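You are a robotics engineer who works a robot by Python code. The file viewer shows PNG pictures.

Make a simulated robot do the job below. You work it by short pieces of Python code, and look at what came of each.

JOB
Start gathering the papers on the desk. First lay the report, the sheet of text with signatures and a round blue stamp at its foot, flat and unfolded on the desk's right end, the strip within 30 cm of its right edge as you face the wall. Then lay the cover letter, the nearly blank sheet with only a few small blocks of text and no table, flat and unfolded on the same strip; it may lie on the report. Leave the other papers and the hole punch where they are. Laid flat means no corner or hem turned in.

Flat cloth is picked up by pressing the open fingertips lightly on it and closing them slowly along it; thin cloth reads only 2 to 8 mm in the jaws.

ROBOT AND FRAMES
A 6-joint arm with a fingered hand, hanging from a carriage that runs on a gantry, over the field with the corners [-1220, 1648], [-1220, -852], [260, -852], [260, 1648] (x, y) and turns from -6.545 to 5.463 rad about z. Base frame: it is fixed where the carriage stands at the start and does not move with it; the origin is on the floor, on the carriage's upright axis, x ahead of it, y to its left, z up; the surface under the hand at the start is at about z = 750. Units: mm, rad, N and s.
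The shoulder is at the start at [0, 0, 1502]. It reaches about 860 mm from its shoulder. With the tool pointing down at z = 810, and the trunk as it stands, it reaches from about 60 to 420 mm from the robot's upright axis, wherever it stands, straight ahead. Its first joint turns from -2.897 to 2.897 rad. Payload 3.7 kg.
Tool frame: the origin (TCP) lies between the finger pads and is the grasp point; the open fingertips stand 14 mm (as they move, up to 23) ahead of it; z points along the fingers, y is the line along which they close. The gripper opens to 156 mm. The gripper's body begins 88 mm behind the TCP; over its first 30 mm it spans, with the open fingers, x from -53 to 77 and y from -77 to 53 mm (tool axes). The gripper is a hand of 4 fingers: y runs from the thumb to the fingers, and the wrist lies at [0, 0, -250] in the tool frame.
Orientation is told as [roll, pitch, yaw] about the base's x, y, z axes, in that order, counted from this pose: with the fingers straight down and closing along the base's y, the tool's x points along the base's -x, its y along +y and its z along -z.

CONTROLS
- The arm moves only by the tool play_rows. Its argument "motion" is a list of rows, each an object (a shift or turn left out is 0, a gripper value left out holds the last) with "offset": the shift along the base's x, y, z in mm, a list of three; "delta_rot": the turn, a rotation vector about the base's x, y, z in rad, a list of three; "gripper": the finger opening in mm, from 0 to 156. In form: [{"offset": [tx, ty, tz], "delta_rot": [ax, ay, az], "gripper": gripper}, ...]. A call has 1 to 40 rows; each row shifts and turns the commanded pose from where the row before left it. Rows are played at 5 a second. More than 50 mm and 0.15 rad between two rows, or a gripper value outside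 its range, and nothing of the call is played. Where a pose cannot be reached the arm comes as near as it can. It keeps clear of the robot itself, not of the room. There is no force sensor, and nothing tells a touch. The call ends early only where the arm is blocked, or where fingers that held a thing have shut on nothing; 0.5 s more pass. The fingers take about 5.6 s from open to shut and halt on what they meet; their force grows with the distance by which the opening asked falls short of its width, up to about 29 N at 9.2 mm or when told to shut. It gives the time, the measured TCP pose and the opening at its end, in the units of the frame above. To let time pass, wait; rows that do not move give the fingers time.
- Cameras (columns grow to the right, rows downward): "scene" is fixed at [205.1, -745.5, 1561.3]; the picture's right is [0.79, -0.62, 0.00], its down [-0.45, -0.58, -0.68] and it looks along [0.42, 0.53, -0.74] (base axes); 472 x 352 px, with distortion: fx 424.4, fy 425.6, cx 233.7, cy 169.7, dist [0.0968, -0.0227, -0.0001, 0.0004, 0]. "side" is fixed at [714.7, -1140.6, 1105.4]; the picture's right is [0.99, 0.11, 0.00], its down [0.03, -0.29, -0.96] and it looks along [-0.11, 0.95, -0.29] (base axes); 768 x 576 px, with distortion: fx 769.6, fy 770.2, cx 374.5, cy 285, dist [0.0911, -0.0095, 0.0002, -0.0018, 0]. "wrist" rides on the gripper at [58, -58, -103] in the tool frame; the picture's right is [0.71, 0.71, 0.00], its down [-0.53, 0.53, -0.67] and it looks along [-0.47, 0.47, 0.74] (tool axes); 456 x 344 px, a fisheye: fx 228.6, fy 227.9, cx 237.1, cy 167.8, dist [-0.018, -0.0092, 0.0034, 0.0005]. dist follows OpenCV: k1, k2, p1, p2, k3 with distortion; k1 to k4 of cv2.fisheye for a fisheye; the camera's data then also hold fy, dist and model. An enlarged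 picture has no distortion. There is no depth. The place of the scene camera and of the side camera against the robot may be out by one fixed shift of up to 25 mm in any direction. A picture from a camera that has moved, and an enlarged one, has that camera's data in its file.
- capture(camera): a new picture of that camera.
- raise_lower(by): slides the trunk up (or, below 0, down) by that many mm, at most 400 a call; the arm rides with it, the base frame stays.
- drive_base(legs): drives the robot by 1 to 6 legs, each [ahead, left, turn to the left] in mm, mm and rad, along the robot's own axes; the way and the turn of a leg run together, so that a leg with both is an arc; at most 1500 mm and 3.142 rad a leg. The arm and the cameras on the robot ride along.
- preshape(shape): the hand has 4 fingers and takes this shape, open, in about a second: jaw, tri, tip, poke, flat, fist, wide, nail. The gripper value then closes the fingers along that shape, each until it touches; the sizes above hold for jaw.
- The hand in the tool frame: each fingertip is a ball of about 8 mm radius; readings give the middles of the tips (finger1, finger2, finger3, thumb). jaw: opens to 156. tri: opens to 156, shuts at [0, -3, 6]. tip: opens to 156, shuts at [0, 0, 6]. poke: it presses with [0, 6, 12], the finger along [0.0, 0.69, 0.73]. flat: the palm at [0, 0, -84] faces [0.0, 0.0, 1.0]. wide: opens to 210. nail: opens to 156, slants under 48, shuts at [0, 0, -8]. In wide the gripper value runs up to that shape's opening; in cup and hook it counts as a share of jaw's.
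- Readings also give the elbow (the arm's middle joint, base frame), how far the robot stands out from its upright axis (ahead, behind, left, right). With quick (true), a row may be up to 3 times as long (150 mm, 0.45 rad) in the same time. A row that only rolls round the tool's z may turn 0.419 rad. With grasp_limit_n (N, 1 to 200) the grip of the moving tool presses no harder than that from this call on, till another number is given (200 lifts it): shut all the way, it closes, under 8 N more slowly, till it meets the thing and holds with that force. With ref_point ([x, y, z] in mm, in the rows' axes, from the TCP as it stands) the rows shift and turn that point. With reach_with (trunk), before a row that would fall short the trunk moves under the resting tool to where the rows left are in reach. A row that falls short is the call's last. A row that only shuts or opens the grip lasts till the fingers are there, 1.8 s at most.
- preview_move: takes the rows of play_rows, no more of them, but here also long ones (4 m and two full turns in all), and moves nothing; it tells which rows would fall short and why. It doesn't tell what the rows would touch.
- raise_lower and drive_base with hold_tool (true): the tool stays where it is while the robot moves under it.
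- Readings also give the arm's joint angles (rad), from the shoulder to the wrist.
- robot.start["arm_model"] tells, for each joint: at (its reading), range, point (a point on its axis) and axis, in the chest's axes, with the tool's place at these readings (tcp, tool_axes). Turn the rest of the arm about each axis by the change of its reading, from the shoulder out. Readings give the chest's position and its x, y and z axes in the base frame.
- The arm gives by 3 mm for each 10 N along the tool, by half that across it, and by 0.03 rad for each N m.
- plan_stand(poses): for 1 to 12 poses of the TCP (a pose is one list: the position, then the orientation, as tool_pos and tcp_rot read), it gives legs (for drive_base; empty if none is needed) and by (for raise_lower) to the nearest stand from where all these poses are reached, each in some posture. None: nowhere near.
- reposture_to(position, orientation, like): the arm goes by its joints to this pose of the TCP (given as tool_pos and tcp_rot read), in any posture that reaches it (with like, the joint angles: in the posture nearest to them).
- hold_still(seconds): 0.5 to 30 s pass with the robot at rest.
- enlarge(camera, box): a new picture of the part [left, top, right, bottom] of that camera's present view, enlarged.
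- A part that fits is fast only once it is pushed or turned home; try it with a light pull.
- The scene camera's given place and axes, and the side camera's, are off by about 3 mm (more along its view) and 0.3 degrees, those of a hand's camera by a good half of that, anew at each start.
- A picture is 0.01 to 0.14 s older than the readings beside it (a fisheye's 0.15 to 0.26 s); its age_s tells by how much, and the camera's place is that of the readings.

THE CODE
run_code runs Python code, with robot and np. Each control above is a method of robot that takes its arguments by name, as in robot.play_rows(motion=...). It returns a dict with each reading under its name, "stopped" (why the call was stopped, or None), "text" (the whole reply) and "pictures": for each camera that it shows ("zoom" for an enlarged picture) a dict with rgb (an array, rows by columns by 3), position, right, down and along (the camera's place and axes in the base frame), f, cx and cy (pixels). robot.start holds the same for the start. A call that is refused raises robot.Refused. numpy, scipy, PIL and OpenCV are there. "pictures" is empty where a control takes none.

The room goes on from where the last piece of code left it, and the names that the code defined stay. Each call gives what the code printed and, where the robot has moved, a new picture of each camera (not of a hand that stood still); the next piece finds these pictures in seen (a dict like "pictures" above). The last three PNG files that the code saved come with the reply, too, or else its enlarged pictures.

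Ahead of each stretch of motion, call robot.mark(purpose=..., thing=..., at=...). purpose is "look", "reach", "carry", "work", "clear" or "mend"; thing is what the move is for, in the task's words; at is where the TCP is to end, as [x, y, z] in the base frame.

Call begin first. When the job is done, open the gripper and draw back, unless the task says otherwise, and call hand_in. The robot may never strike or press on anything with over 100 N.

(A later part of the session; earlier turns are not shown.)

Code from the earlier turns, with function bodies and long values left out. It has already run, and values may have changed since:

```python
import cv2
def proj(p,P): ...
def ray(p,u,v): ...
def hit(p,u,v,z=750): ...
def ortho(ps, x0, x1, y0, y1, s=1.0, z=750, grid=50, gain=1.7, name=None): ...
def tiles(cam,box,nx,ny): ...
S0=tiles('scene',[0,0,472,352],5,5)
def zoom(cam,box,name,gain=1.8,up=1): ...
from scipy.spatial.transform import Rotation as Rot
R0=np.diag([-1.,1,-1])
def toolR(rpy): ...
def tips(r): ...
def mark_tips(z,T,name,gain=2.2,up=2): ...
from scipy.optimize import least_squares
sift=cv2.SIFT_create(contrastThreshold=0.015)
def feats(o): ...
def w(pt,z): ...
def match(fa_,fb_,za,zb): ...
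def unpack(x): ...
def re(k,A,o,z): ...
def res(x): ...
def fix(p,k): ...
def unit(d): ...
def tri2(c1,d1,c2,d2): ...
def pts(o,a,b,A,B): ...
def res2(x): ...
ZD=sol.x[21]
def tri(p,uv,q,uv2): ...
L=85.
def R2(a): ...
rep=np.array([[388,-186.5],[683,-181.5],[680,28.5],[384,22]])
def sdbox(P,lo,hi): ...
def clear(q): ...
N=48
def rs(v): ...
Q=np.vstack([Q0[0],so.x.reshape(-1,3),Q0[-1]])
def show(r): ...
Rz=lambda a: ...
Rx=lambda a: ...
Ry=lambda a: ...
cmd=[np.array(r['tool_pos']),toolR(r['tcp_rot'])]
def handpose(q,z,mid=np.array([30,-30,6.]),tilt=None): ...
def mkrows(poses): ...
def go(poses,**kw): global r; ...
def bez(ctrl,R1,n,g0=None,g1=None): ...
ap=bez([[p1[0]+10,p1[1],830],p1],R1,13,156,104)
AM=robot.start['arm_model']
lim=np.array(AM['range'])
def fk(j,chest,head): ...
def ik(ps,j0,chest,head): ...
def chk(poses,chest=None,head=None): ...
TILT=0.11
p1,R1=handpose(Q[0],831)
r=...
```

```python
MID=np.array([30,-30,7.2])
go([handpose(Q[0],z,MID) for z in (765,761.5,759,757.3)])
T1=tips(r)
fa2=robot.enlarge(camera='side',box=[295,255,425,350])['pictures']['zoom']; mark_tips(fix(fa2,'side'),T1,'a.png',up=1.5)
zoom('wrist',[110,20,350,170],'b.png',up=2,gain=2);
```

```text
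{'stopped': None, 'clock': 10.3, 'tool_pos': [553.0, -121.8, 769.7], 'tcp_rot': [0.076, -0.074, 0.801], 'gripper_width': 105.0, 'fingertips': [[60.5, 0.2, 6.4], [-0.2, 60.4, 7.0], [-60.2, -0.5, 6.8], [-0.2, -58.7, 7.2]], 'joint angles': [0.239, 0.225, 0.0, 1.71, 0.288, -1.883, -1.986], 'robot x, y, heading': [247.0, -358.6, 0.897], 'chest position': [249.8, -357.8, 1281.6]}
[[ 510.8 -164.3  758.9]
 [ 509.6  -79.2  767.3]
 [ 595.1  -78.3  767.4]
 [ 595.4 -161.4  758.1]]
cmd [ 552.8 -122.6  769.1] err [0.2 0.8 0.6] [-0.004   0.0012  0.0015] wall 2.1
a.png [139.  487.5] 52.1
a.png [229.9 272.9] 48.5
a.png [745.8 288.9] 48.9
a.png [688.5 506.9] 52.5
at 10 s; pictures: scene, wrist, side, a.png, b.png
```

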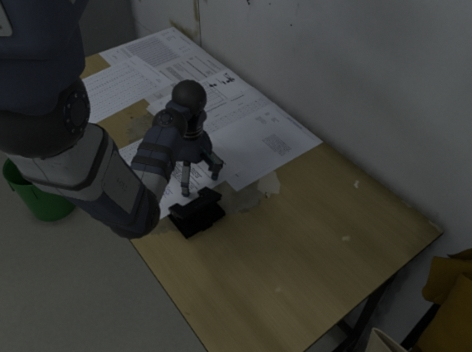

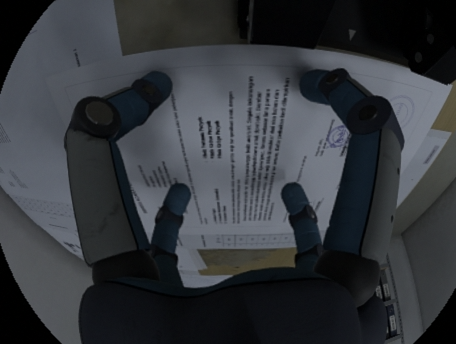

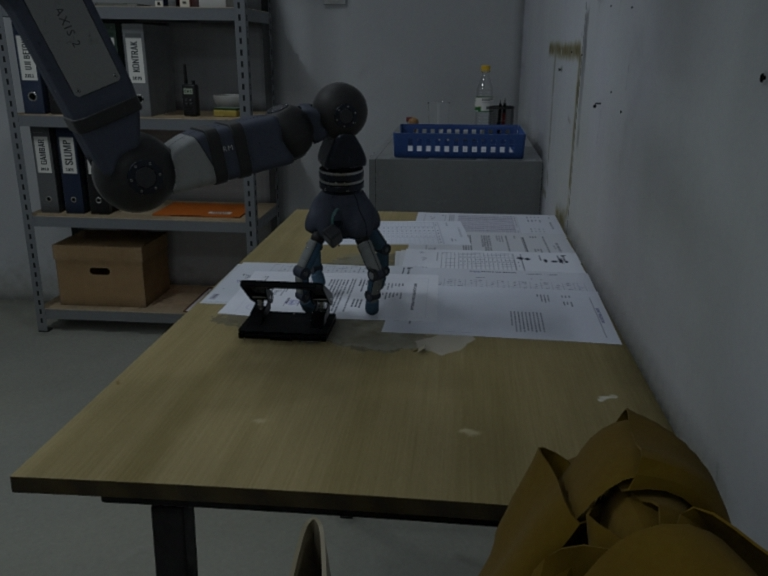

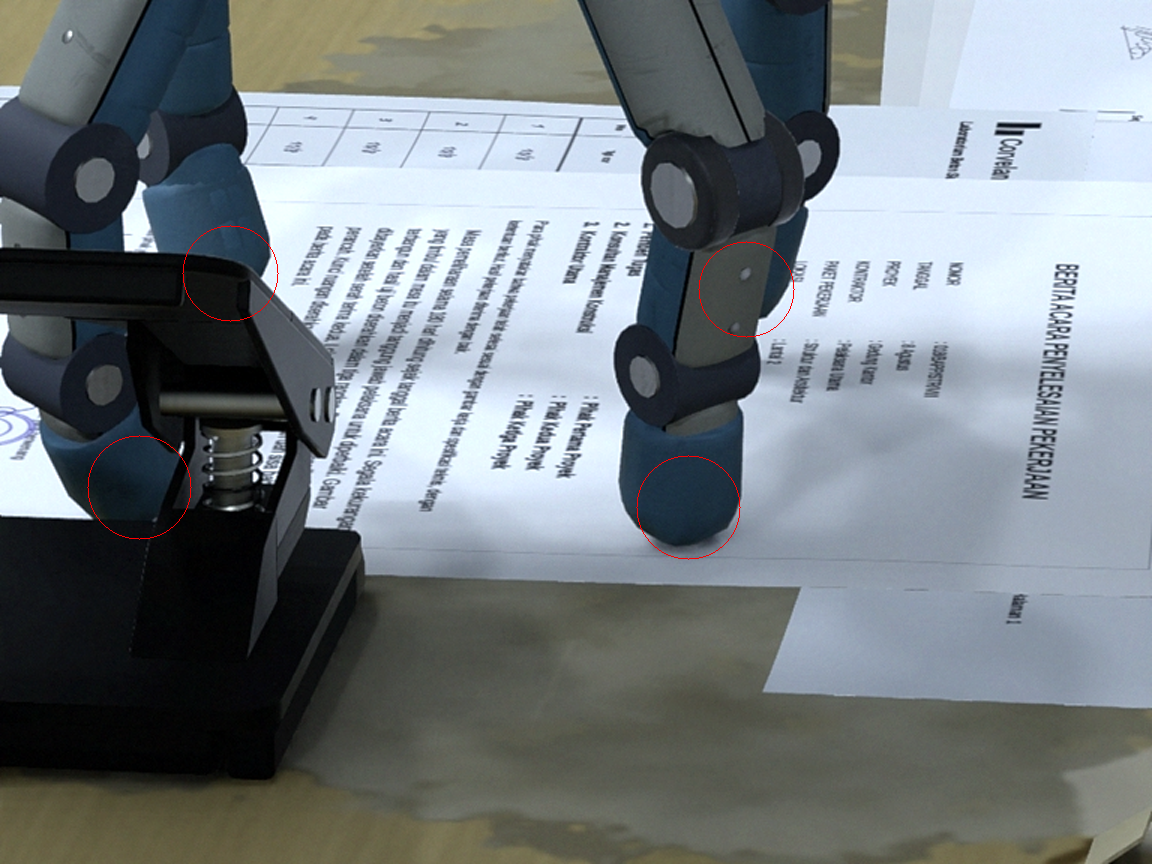

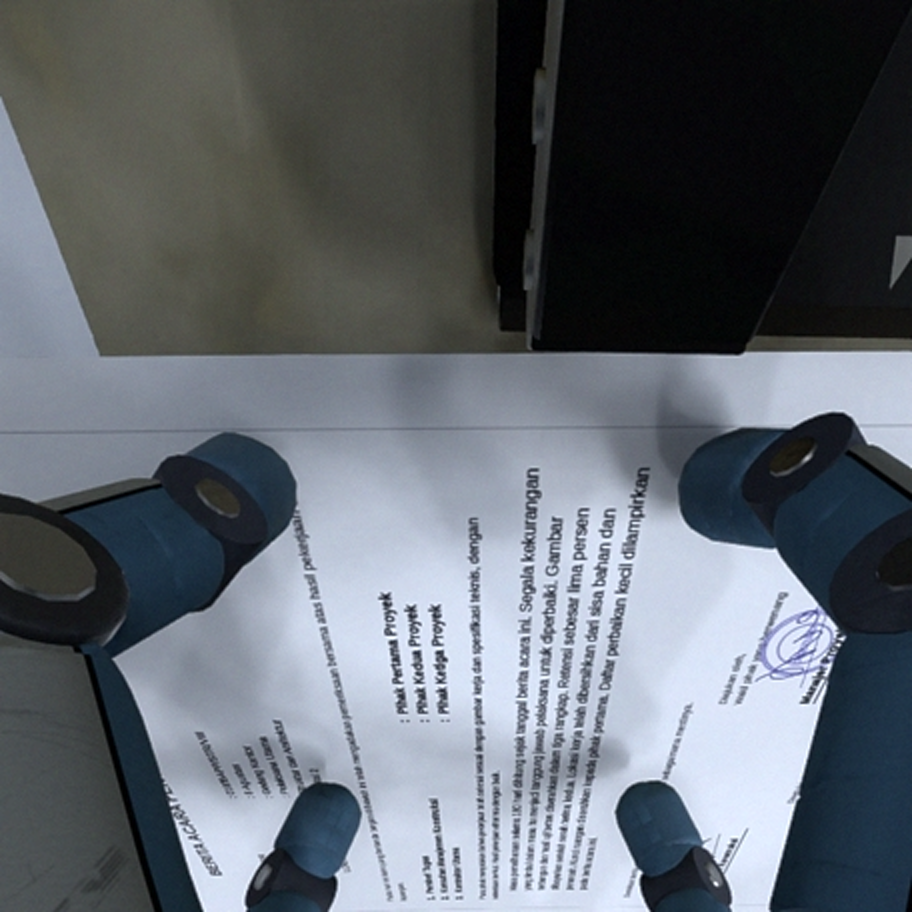

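```python
from scipy.interpolate import CubicSpline
QS=CubicSpline(np.arange(N),Q)
robot.mark(purpose='carry',thing='the report',at=[521,-491,766])
ZP=755.8
go([handpose(Q[0],ZP,MID)]+[handpose(QS(u),ZP,MID) for u in (0.2,0.6,1.1,1.7,2.2,2.5)])
def look(name='top.png',box=(320,950,-640,150),s=1.5):
    global S1
    S1=[fix(p,'scene') for p in tiles('scene',[60,70,460,352],3,3)]
    return ortho(S1,*box,s=s,z=ZD,name=name)
look(); zoom('side',[190,225,500,375],'a.png');
```

```text
{'stopped': None, 'clock': 12.1, 'tool_pos': [573.7, -125.0, 769.2], 'tcp_rot': [0.076, -0.065, 0.504], 'gripper_width': 105.4, 'fingertips': [[60.5, 0.2, 6.4], [-0.2, 60.4, 7.0], [-60.2, -0.5, 6.8], [0.9, -59.4, 7.2]], 'joint angles': [0.271, 0.255, 0.0, 1.665, 0.239, -1.852, -1.677], 'robot x, y, heading': [247.0, -358.6, 0.897], 'chest position': [249.6, -357.9, 1281.6]}
[[ 520.9 -153.4  758.9]
 [ 544.7  -71.6  766.8]
 [ 626.7  -95.8  766.3]
 [ 601.9 -176.5  757.5]]
cmd [ 572.5 -125.4  767.6] err [1.2 0.4 1.6] [-0.0078  0.0102  0.0045] wall 9.4
at 12 s; pictures: scene, wrist, side, top.png, a.png
```

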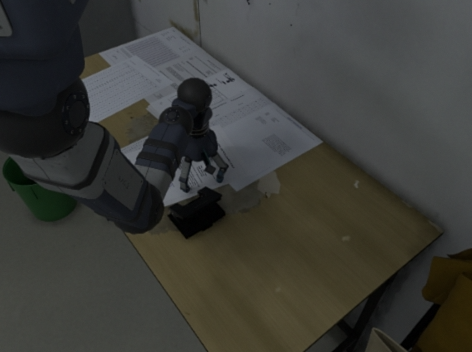

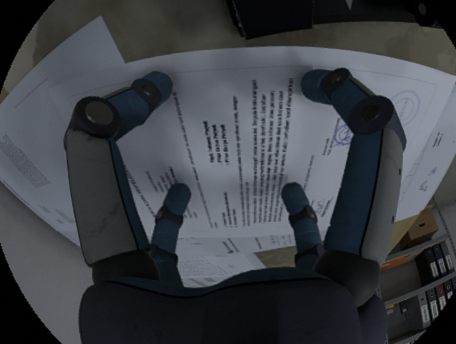

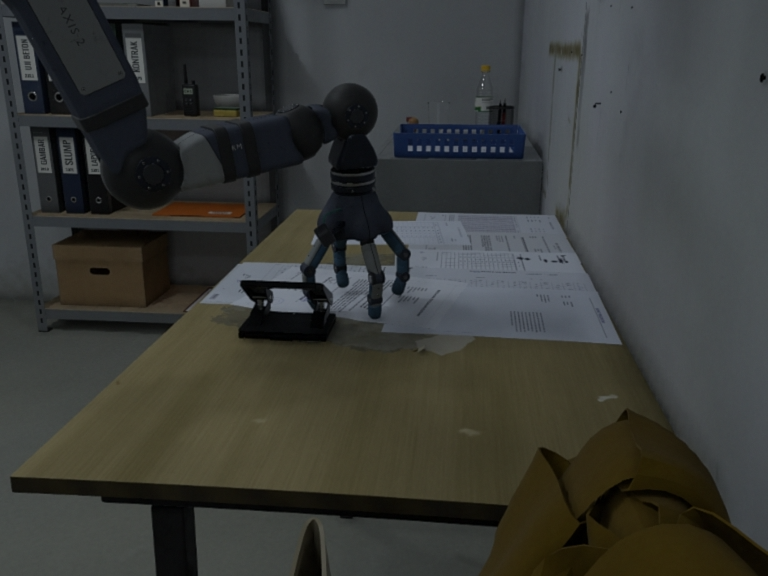

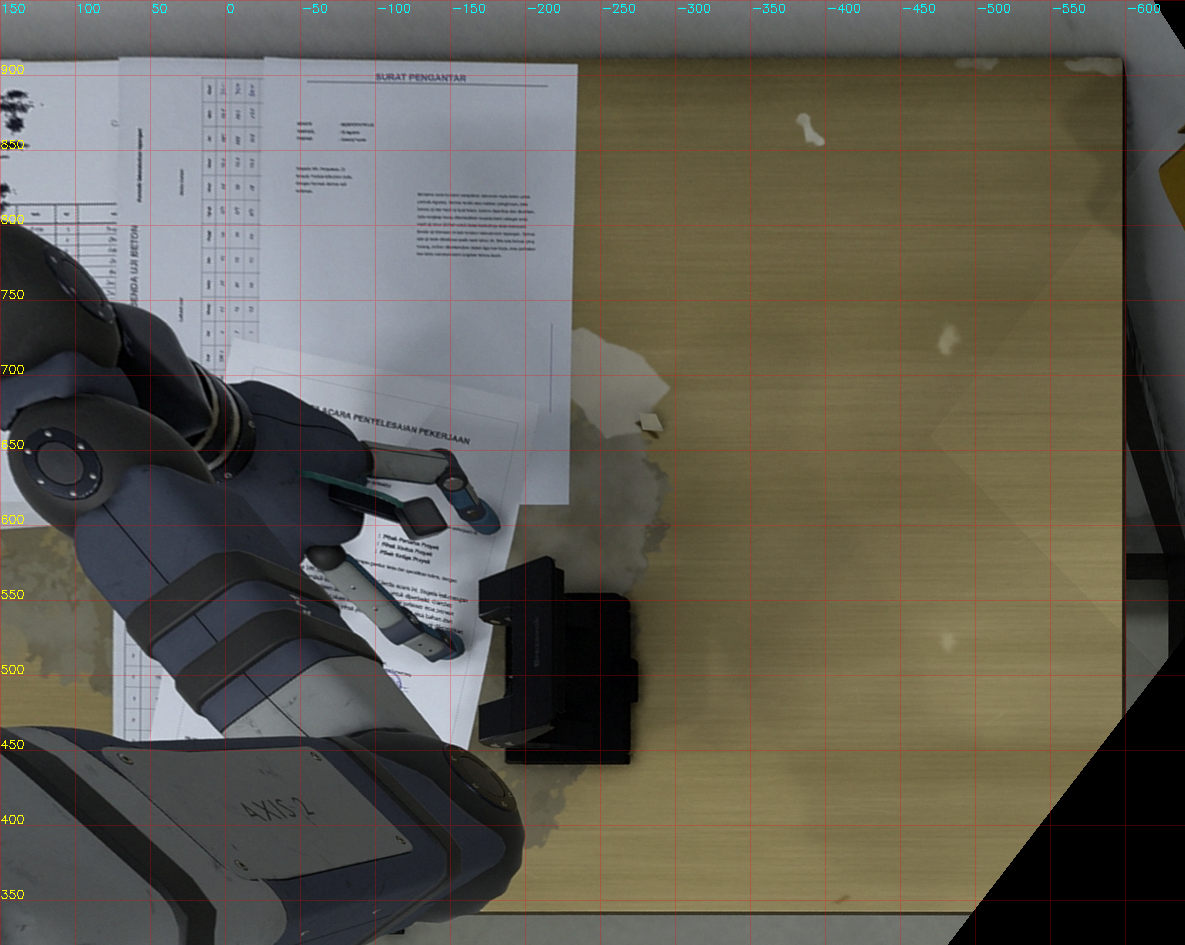

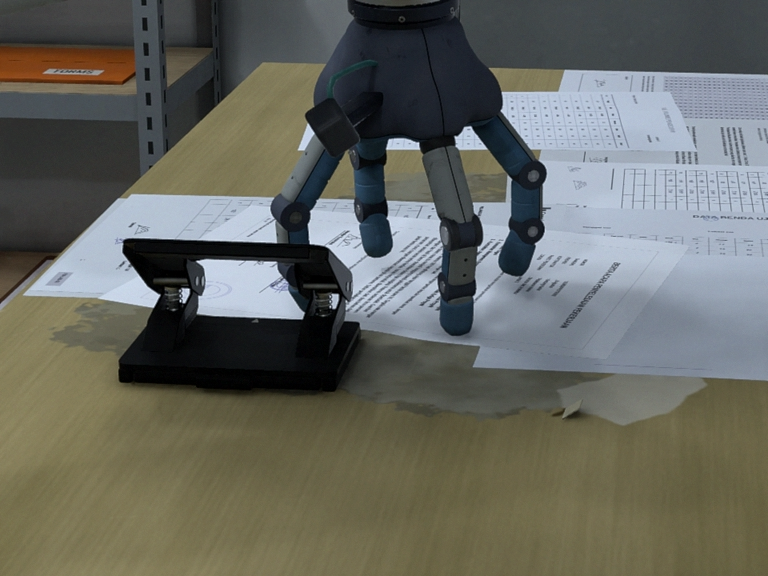

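```python
def mk_template(ps,corners,excl=None,s=2.5):
    lo=corners.min(0)-5;hi=corners.max(0)+5
    im=ortho(ps,lo[0],hi[0],lo[1],hi[1],s=s,z=ZD,grid=0)
    k,d=sift.detectAndCompute(cv2.GaussianBlur(cv2.cvtColor(im,cv2.COLOR_RGB2GRAY),(0,0),1.3),None)
    P=np.array([[hi[0]-q.pt[1]/s,hi[1]-q.pt[0]/s] for q in k])
    ok=np.array([cv2.pointPolygonTest(corners.astype(np.float32),tuple(map(float,p)),True)>6 and (excl is None or cv2.pointPolygonTest(excl.astype(np.float32),tuple(map(float,p)),True)<-3) for p in P])
    return P[ok],d[ok]
S0f=[fix(p,'scene') for p in S0]
cov=np.array([[613.5,-229],[907.5,-234.5],[912,-26],[617,-20]])
TR=mk_template(S0f,rep); TC=mk_template(S0f,cov,rep)
def locate(T,ps,box=(330,930,-620,120),s=2.5):
    im=ortho(ps,*box,s=s,z=ZD,grid=0)
    k,d=sift.detectAndCompute(cv2.GaussianBlur(cv2.cvtColor(im,cv2.COLOR_RGB2GRAY),(0,0),1.3),None)
    P=np.array([[box[1]-q.pt[1]/s,box[3]-q.pt[0]/s] for q in k])
    g=[x for x,y in cv2.BFMatcher().knnMatch(T[1],d,k=2) if x.distance<0.8*y.distance]
    A=T[0][[x.queryIdx for x in g]];B=P[[x.trainIdx for x in g]]
    H,i=cv2.estimateAffinePartial2D(A,B,ransacReprojThreshold=1.5); i=i.ravel()>0
    ang=np.arctan2(H[1,0],H[0,0]); t=B[i].mean(0)-R2(ang)@A[i].mean(0)
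    print('inliers',i.sum(),'scale',np.hypot(H[0,0],H[1,0]).round(4),'ang',ang.round(3)); return ang,t
def rep_state():
    global S1
    S1=[fix(p,'scene') for p in tiles('scene',[90,70,450,352],4,4)]
    ang,t=locate(TR,S1); print('corners',(rep@R2(ang).T+t).round(1).tolist())
    F=(tips(r)[[0,3],:2]-t)@R2(ang); print('tips on sheet (start coords)',F.round(1).tolist()); return ang,t
ang,t_=rep_state()
zoom('wrist',[110,20,350,170],'b.png',up=2,gain=2); zoom('side',[295,255,425,350],'a.png');
```

```text
inliers 109 scale 0.9929 ang -0.239
corners [[393.4, -146.2], [681.2, -211.1], [728.0, -6.4], [438.8, 57.3]]
tips on sheet (start coords) [[513.6, -163.3], [597.8, -166.6]]
at 12 s; pictures: b.png, a.png
```

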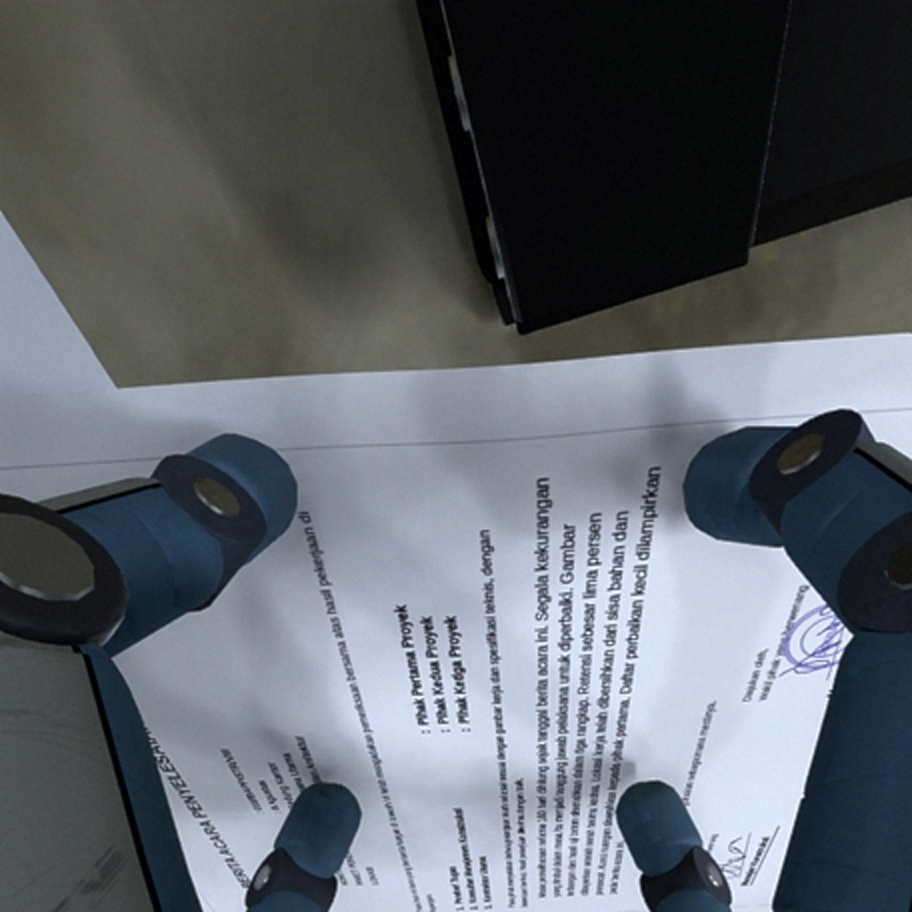

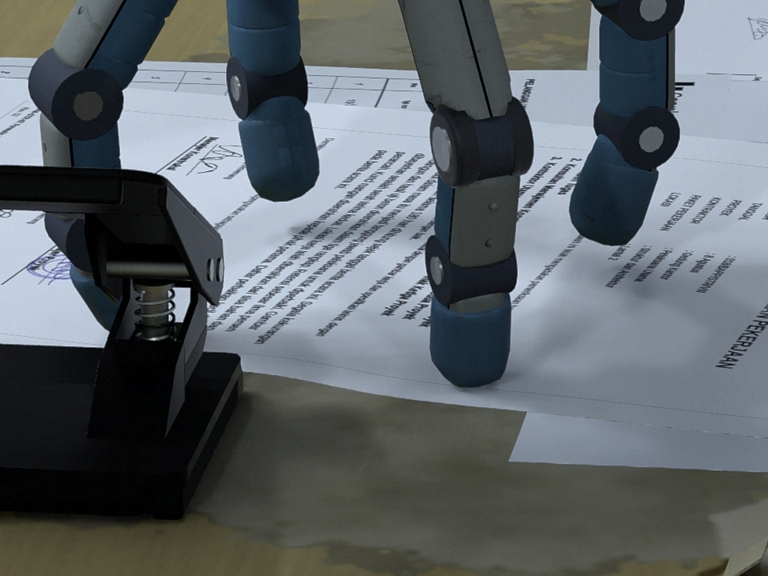

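```python
def handpose(q,z,mid=MID,tilt=None,pitch=0.0):
    R=Rz(q[2])@Ry(pitch)@Rx(TILT if tilt is None else tilt)@Rz(np.pi/4)@R0
    return np.array([q[0],q[1],z])-R@mid,R
ZP=755.4; PIT=0.013
go([handpose(QS(u),ZP,pitch=PIT) for u in (2.55,2.8,3.2,3.7,4.2,4.7,5.2,5.7,6.0)])
ang,t_=rep_state(); ortho(S1,320,950,-640,150,s=1.5,z=ZD,name='top.png')
zoom('wrist',[110,20,350,170],'b.png',up=2,gain=2); zoom('side',[270,235,490,365],'a.png');
```

```text
{'stopped': None, 'clock': 14.4, 'tool_pos': [598.2, -141.2, 768.3], 'tcp_rot': [0.082, -0.065, 0.09], 'gripper_width': 105.6, 'fingertips': [[60.8, 0.0, 5.9], [-0.2, 60.4, 7.0], [-60.2, -0.5, 6.8], [-0.3, -60.3, 5.7]], 'joint angles': [0.337, 0.272, 0.0, 1.637, 0.182, -1.819, -1.278], 'robot x, y, heading': [247.0, -358.6, 0.897], 'chest position': [249.8, -357.7, 1281.5]}
[[ 538.1 -146.1  758.5]
 [ 593.1  -80.6  766.3]
 [ 658.5 -135.7  765.4]
 [ 604.5 -200.5  757.7]]
cmd [ 597.8 -142.6  767.2] err [0.4 1.4 1.1] [-0.0054  0.003  -0.0013] wall 15.0
inliers 108 scale 0.9961 ang -0.573
corners [[416.8, -105.5], [667.4, -261.2], [778.8, -83.1], [526.5, 71.9]]
tips on sheet (start coords) [[512.0, -154.9], [597.2, -164.6]]
at 14 s; pictures: scene, wrist, side, top.png, b.png, a.png
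```

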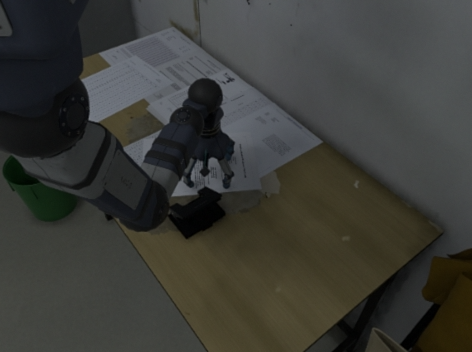

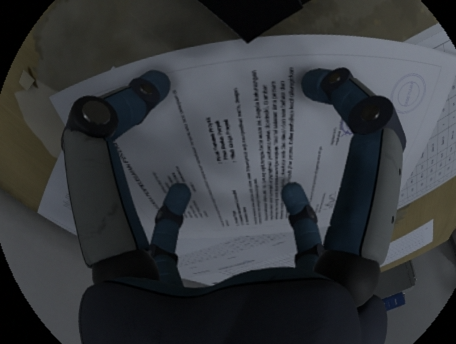

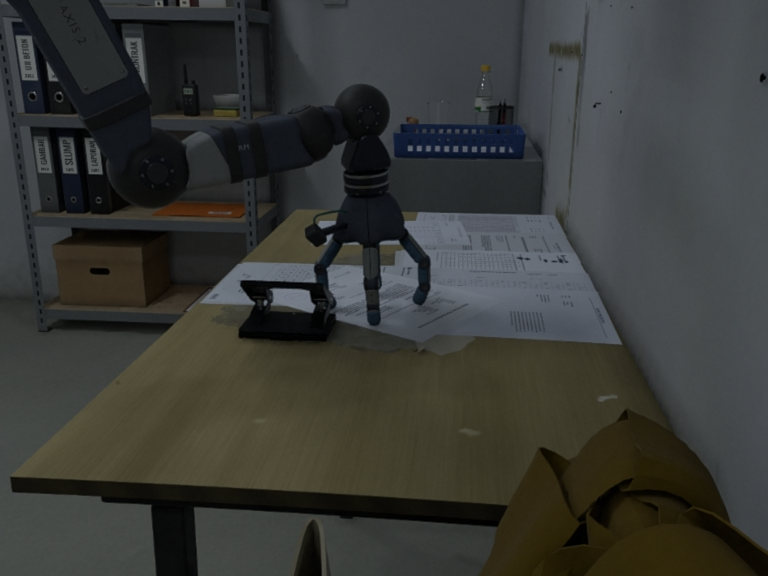

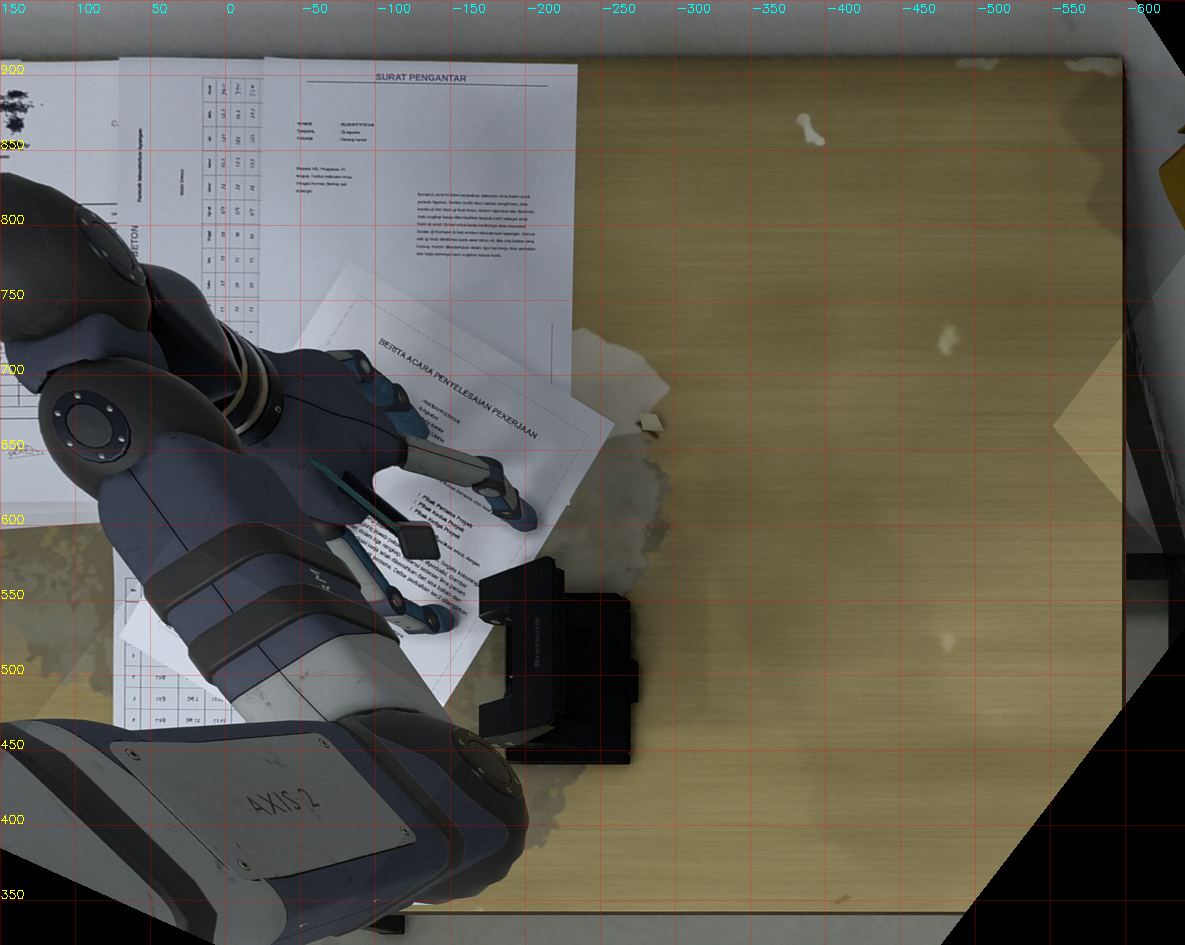

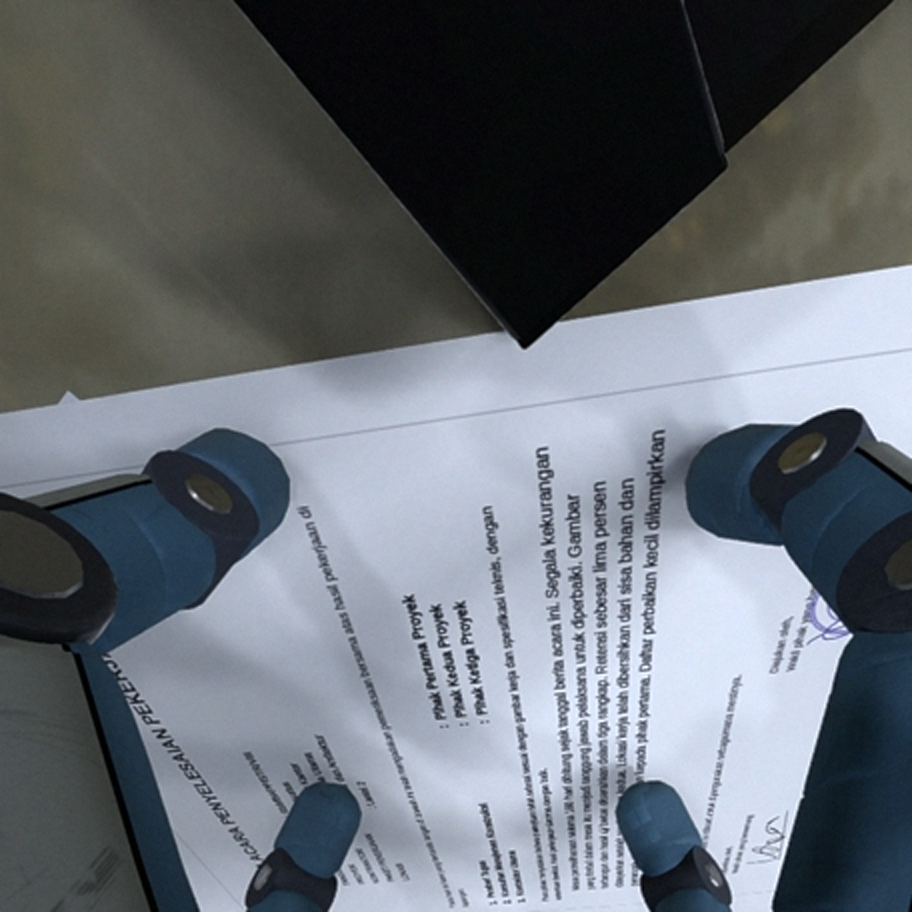

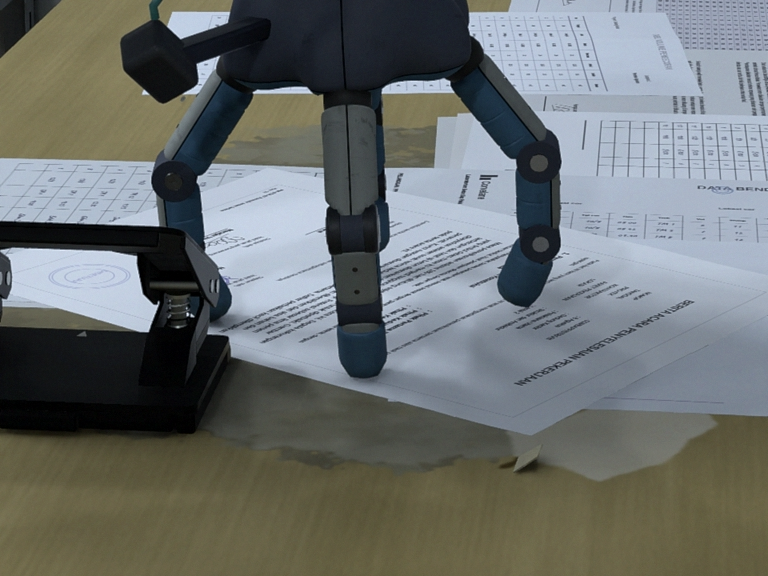

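```python
W1=[fix(p,'wrist') for p in tiles('wrist',[20,0,456,280],4,3)]
ortho(W1,380,760,-300,80,s=2.6,z=752.5,grid=20,name='a.png',gain=1.9)
D1=[fix(p,'side') for p in tiles('side',[170,240,640,380],4,2)]
ortho(D1,320,950,-350,200,s=1.6,z=ZD,name='b.png');
```

```text
at 14 s; pictures: a.png, b.png
```

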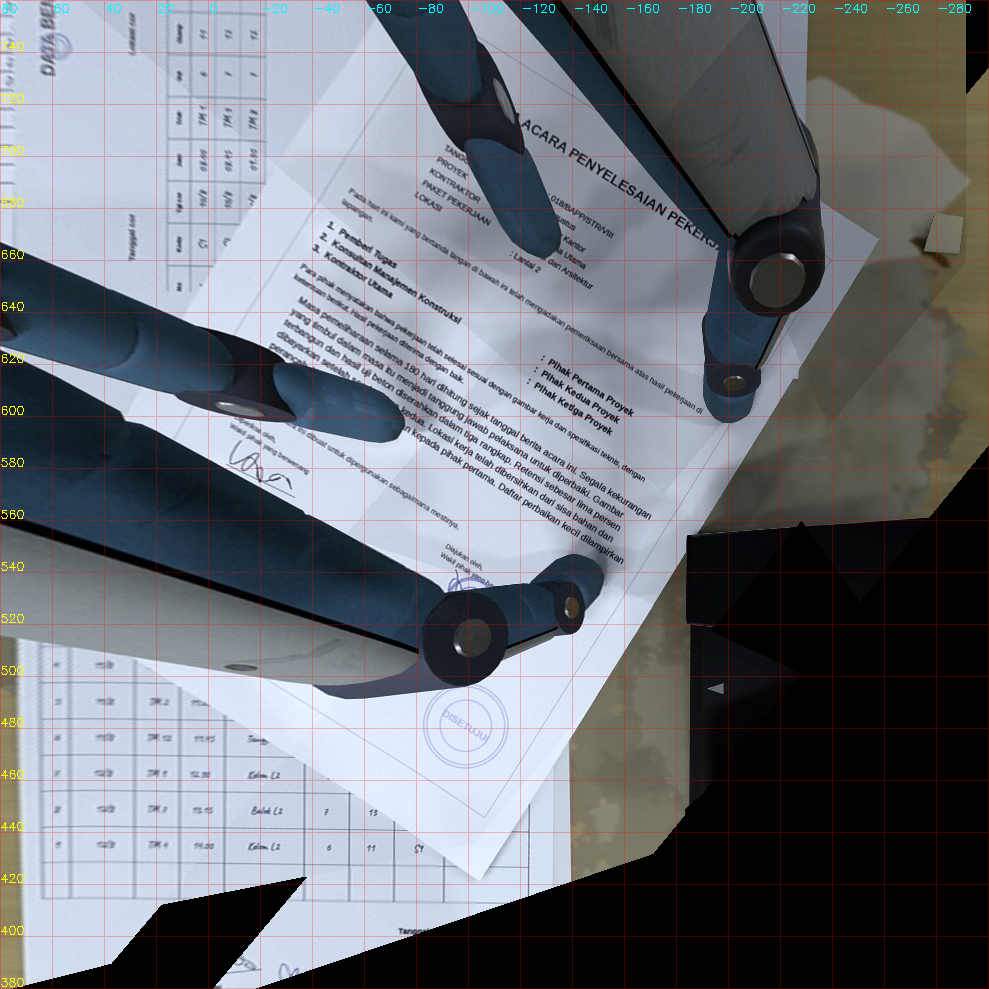

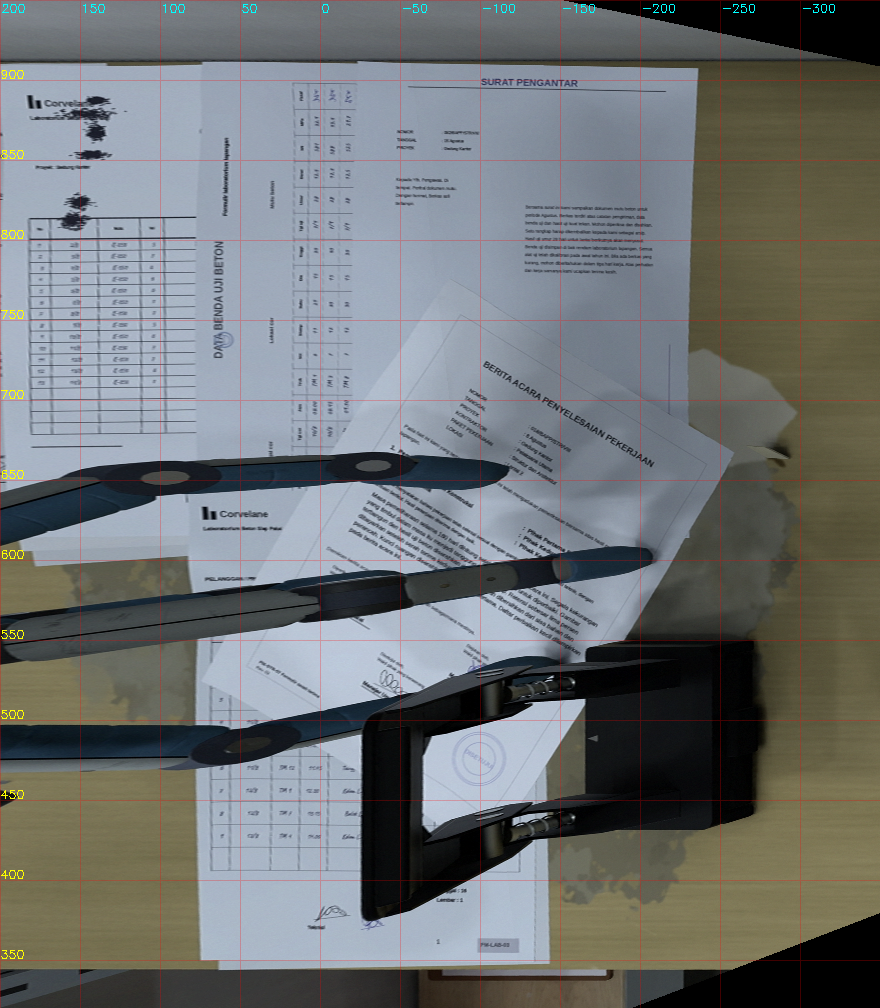

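```python
def qF(fx,fy,al): return np.array([fx-L/2*np.cos(al),fy-L/2*np.sin(al),al])
q6=QS(6.0); F6=q6[:2]+L/2*np.array([np.cos(q6[2]),np.sin(q6[2])])
K1=CubicSpline([0,1,2],[[*F6,q6[2]],[607.5,-218,-1.0],[608,-237,-1.24]])
ZP=755.0; PIT=0.007
ps=[handpose(qF(*K1(u)),ZP,pitch=PIT) for u in (0.05,0.2,0.4,0.6,0.8,1.0,1.2,1.4,1.6,1.8,1.95,2.0)]
go(ps)
ang,t_=rep_state(); ortho(S1,320,950,-640,150,s=1.5,z=ZD,name='top.png')
zoom('wrist',[110,20,350,170],'b.png',up=2,gain=2); zoom('side',[270,235,490,365],'a.png');
```

```text
{'stopped': None, 'clock': 17.2, 'tool_pos': [634.2, -181.0, 768.1], 'tcp_rot': [0.08, -0.067, -0.46], 'gripper_width': 79.3, 'fingertips': [[49.4, -0.1, 6.4], [-0.2, 46.1, 5.7], [-46.3, 0.1, 6.6], [0.5, -46.5, 6.1]], 'joint angles': [0.468, 0.297, 0.0, 1.595, -0.009, -1.789, -0.675], 'robot x, y, heading': [247.0, -358.6, 0.897], 'chest position': [249.7, -357.7, 1281.5]}
[[ 590.6 -158.9  758.4]
 [ 655.1 -139.6  766.1]
 [ 676.3 -201.1  764.6]
 [ 614.  -222.2  758.3]]
cmd [ 633.4 -183.4  766.8] err [0.8 2.4 1.3] [-0.      0.0064 -0.0022] wall 21.5
inliers 71 scale 1.0 ang -1.064
corners [[493.9, -49.2], [641.6, -304.6], [823.7, -199.9], [674.2, 55.6]]
tips on sheet (start coords) [[530.9, -155.3], [597.6, -165.6]]
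at 17 s; pictures: scene, wrist, side, top.png, b.png, a.png
```

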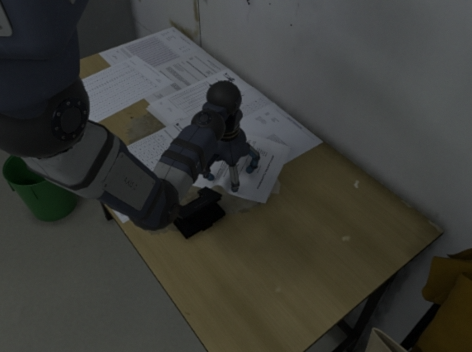

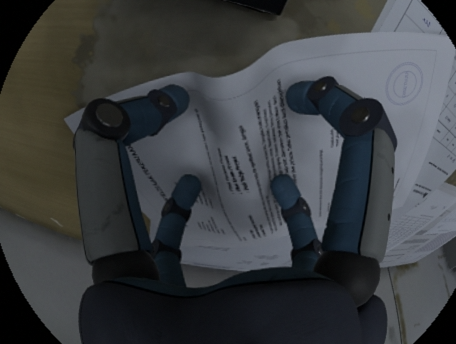

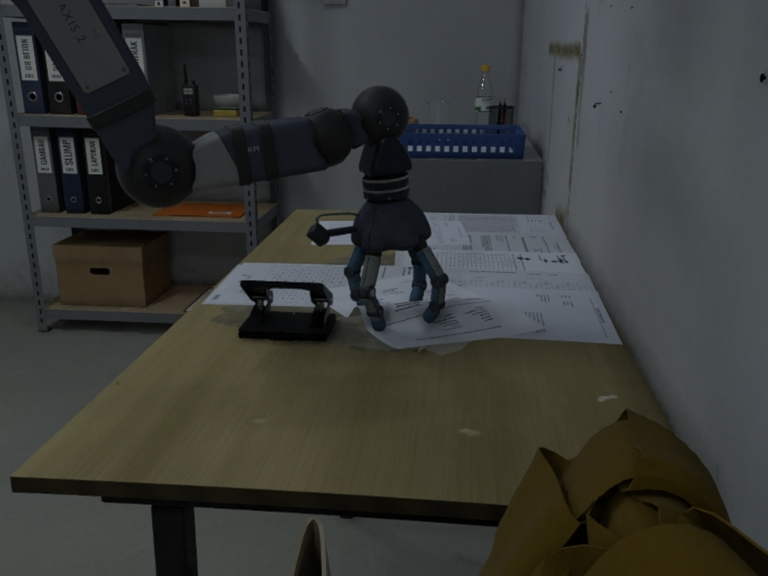

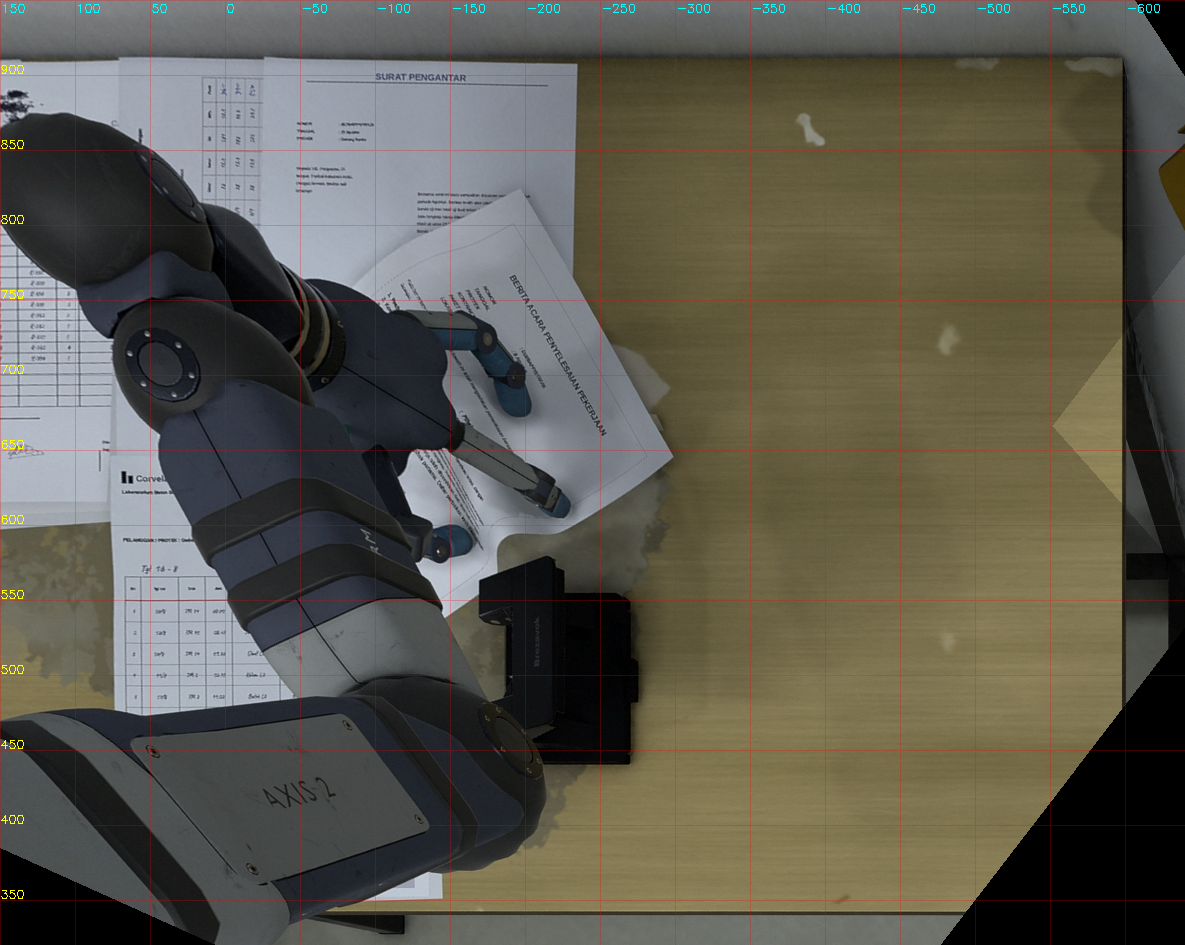

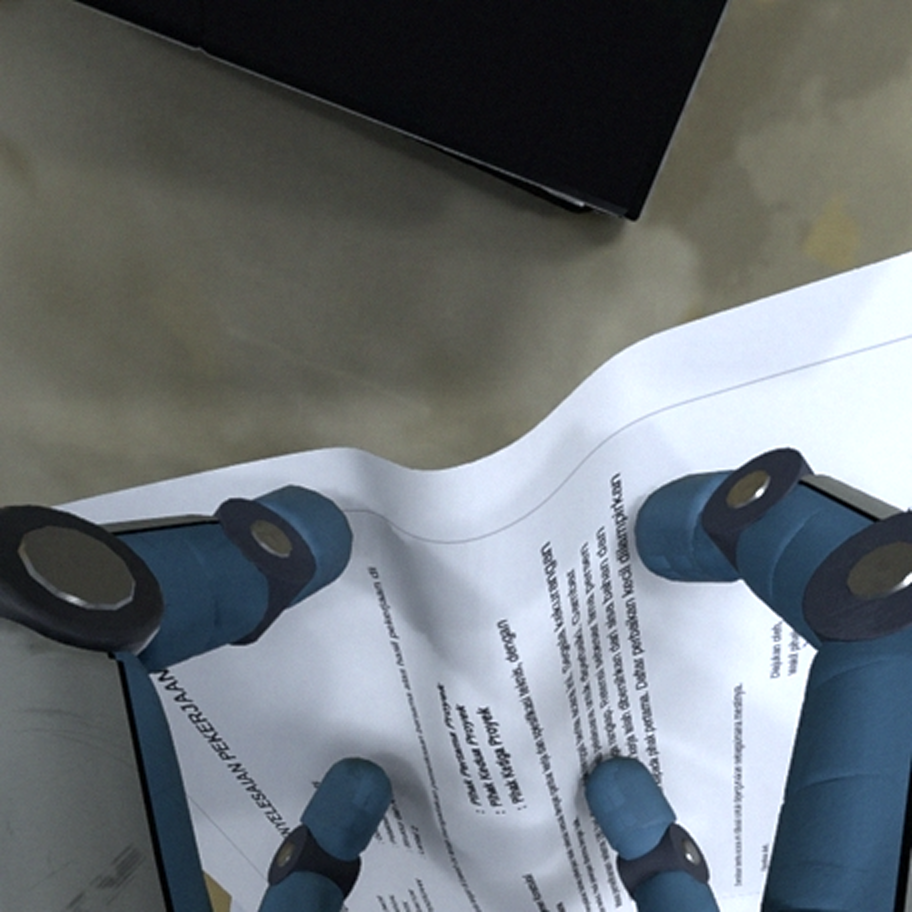

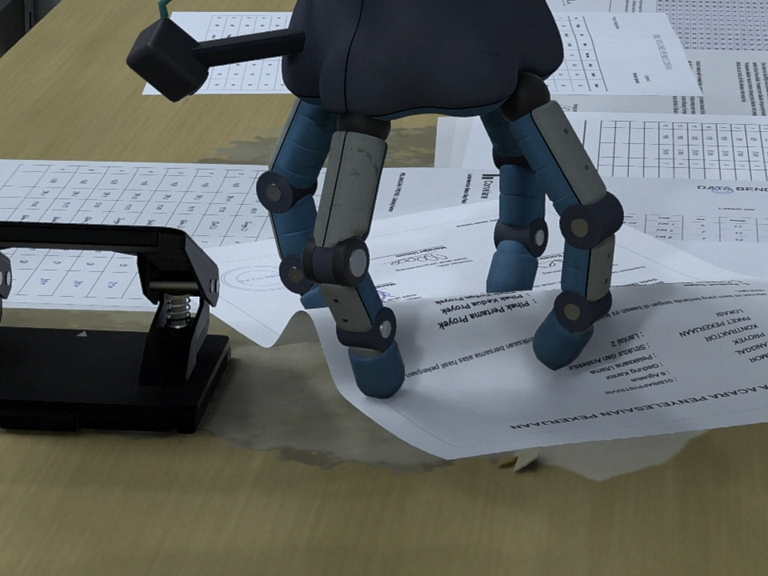

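```python
K2=CubicSpline([0,1,2],[[608,-237,-1.24],[611,-275,-1.37],[616,-318,-1.46]])
ZP=755.2; PIT=0.005
us=(0.05,0.17,0.35,0.55,0.78,1.0,1.25,1.5,1.75,1.93,2.0); gs=(84,89,94,99,103,None,None,None,None,None,None)
ps=[handpose(qF(*K2(u)),ZP,pitch=PIT)+(g,) for u,g in zip(us,gs)]
go(ps)
ang,t_=rep_state(); ortho(S1,320,950,-640,150,s=1.5,z=ZD,name='top.png')
zoom('wrist',[110,20,350,170],'b.png',up=2,gain=2); zoom('side',[290,245,530,395],'a.png');
```

```text
{'stopped': None, 'clock': 19.8, 'tool_pos': [653.6, -270.5, 768.0], 'tcp_rot': [0.08, -0.069, -0.678], 'gripper_width': 74.4, 'fingertips': [[45.7, -0.7, 6.1], [0.1, 42.0, 5.0], [-42.2, 0.4, 4.6], [-0.7, -44.7, 6.3]], 'joint angles': [0.684, 0.265, 0.0, 1.641, -0.019, -1.801, -0.665], 'robot x, y, heading': [247.0, -358.6, 0.897], 'chest position': [249.7, -357.8, 1281.5]}
[[ 618.3 -242.3  758.7]
 [ 680.1 -237.6  766.4]
 [ 687.1 -296.5  766.4]
 [ 627.  -305.7  758.2]]
cmd [ 652.4 -271.2  767. ] err [1.2 0.7 1. ] [ 0.0021  0.0049 -0.0002] wall 38.0
inliers 67 scale 1.0222 ang -1.295
corners [[549.9, -104.2], [635.0, -386.7], [836.3, -326.7], [749.5, -43.7]]
tips on sheet (start coords) [[539.5, -158.3], [602.8, -167.1]]
at 20 s; pictures: scene, wrist, side, top.png, b.png, a.png
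```

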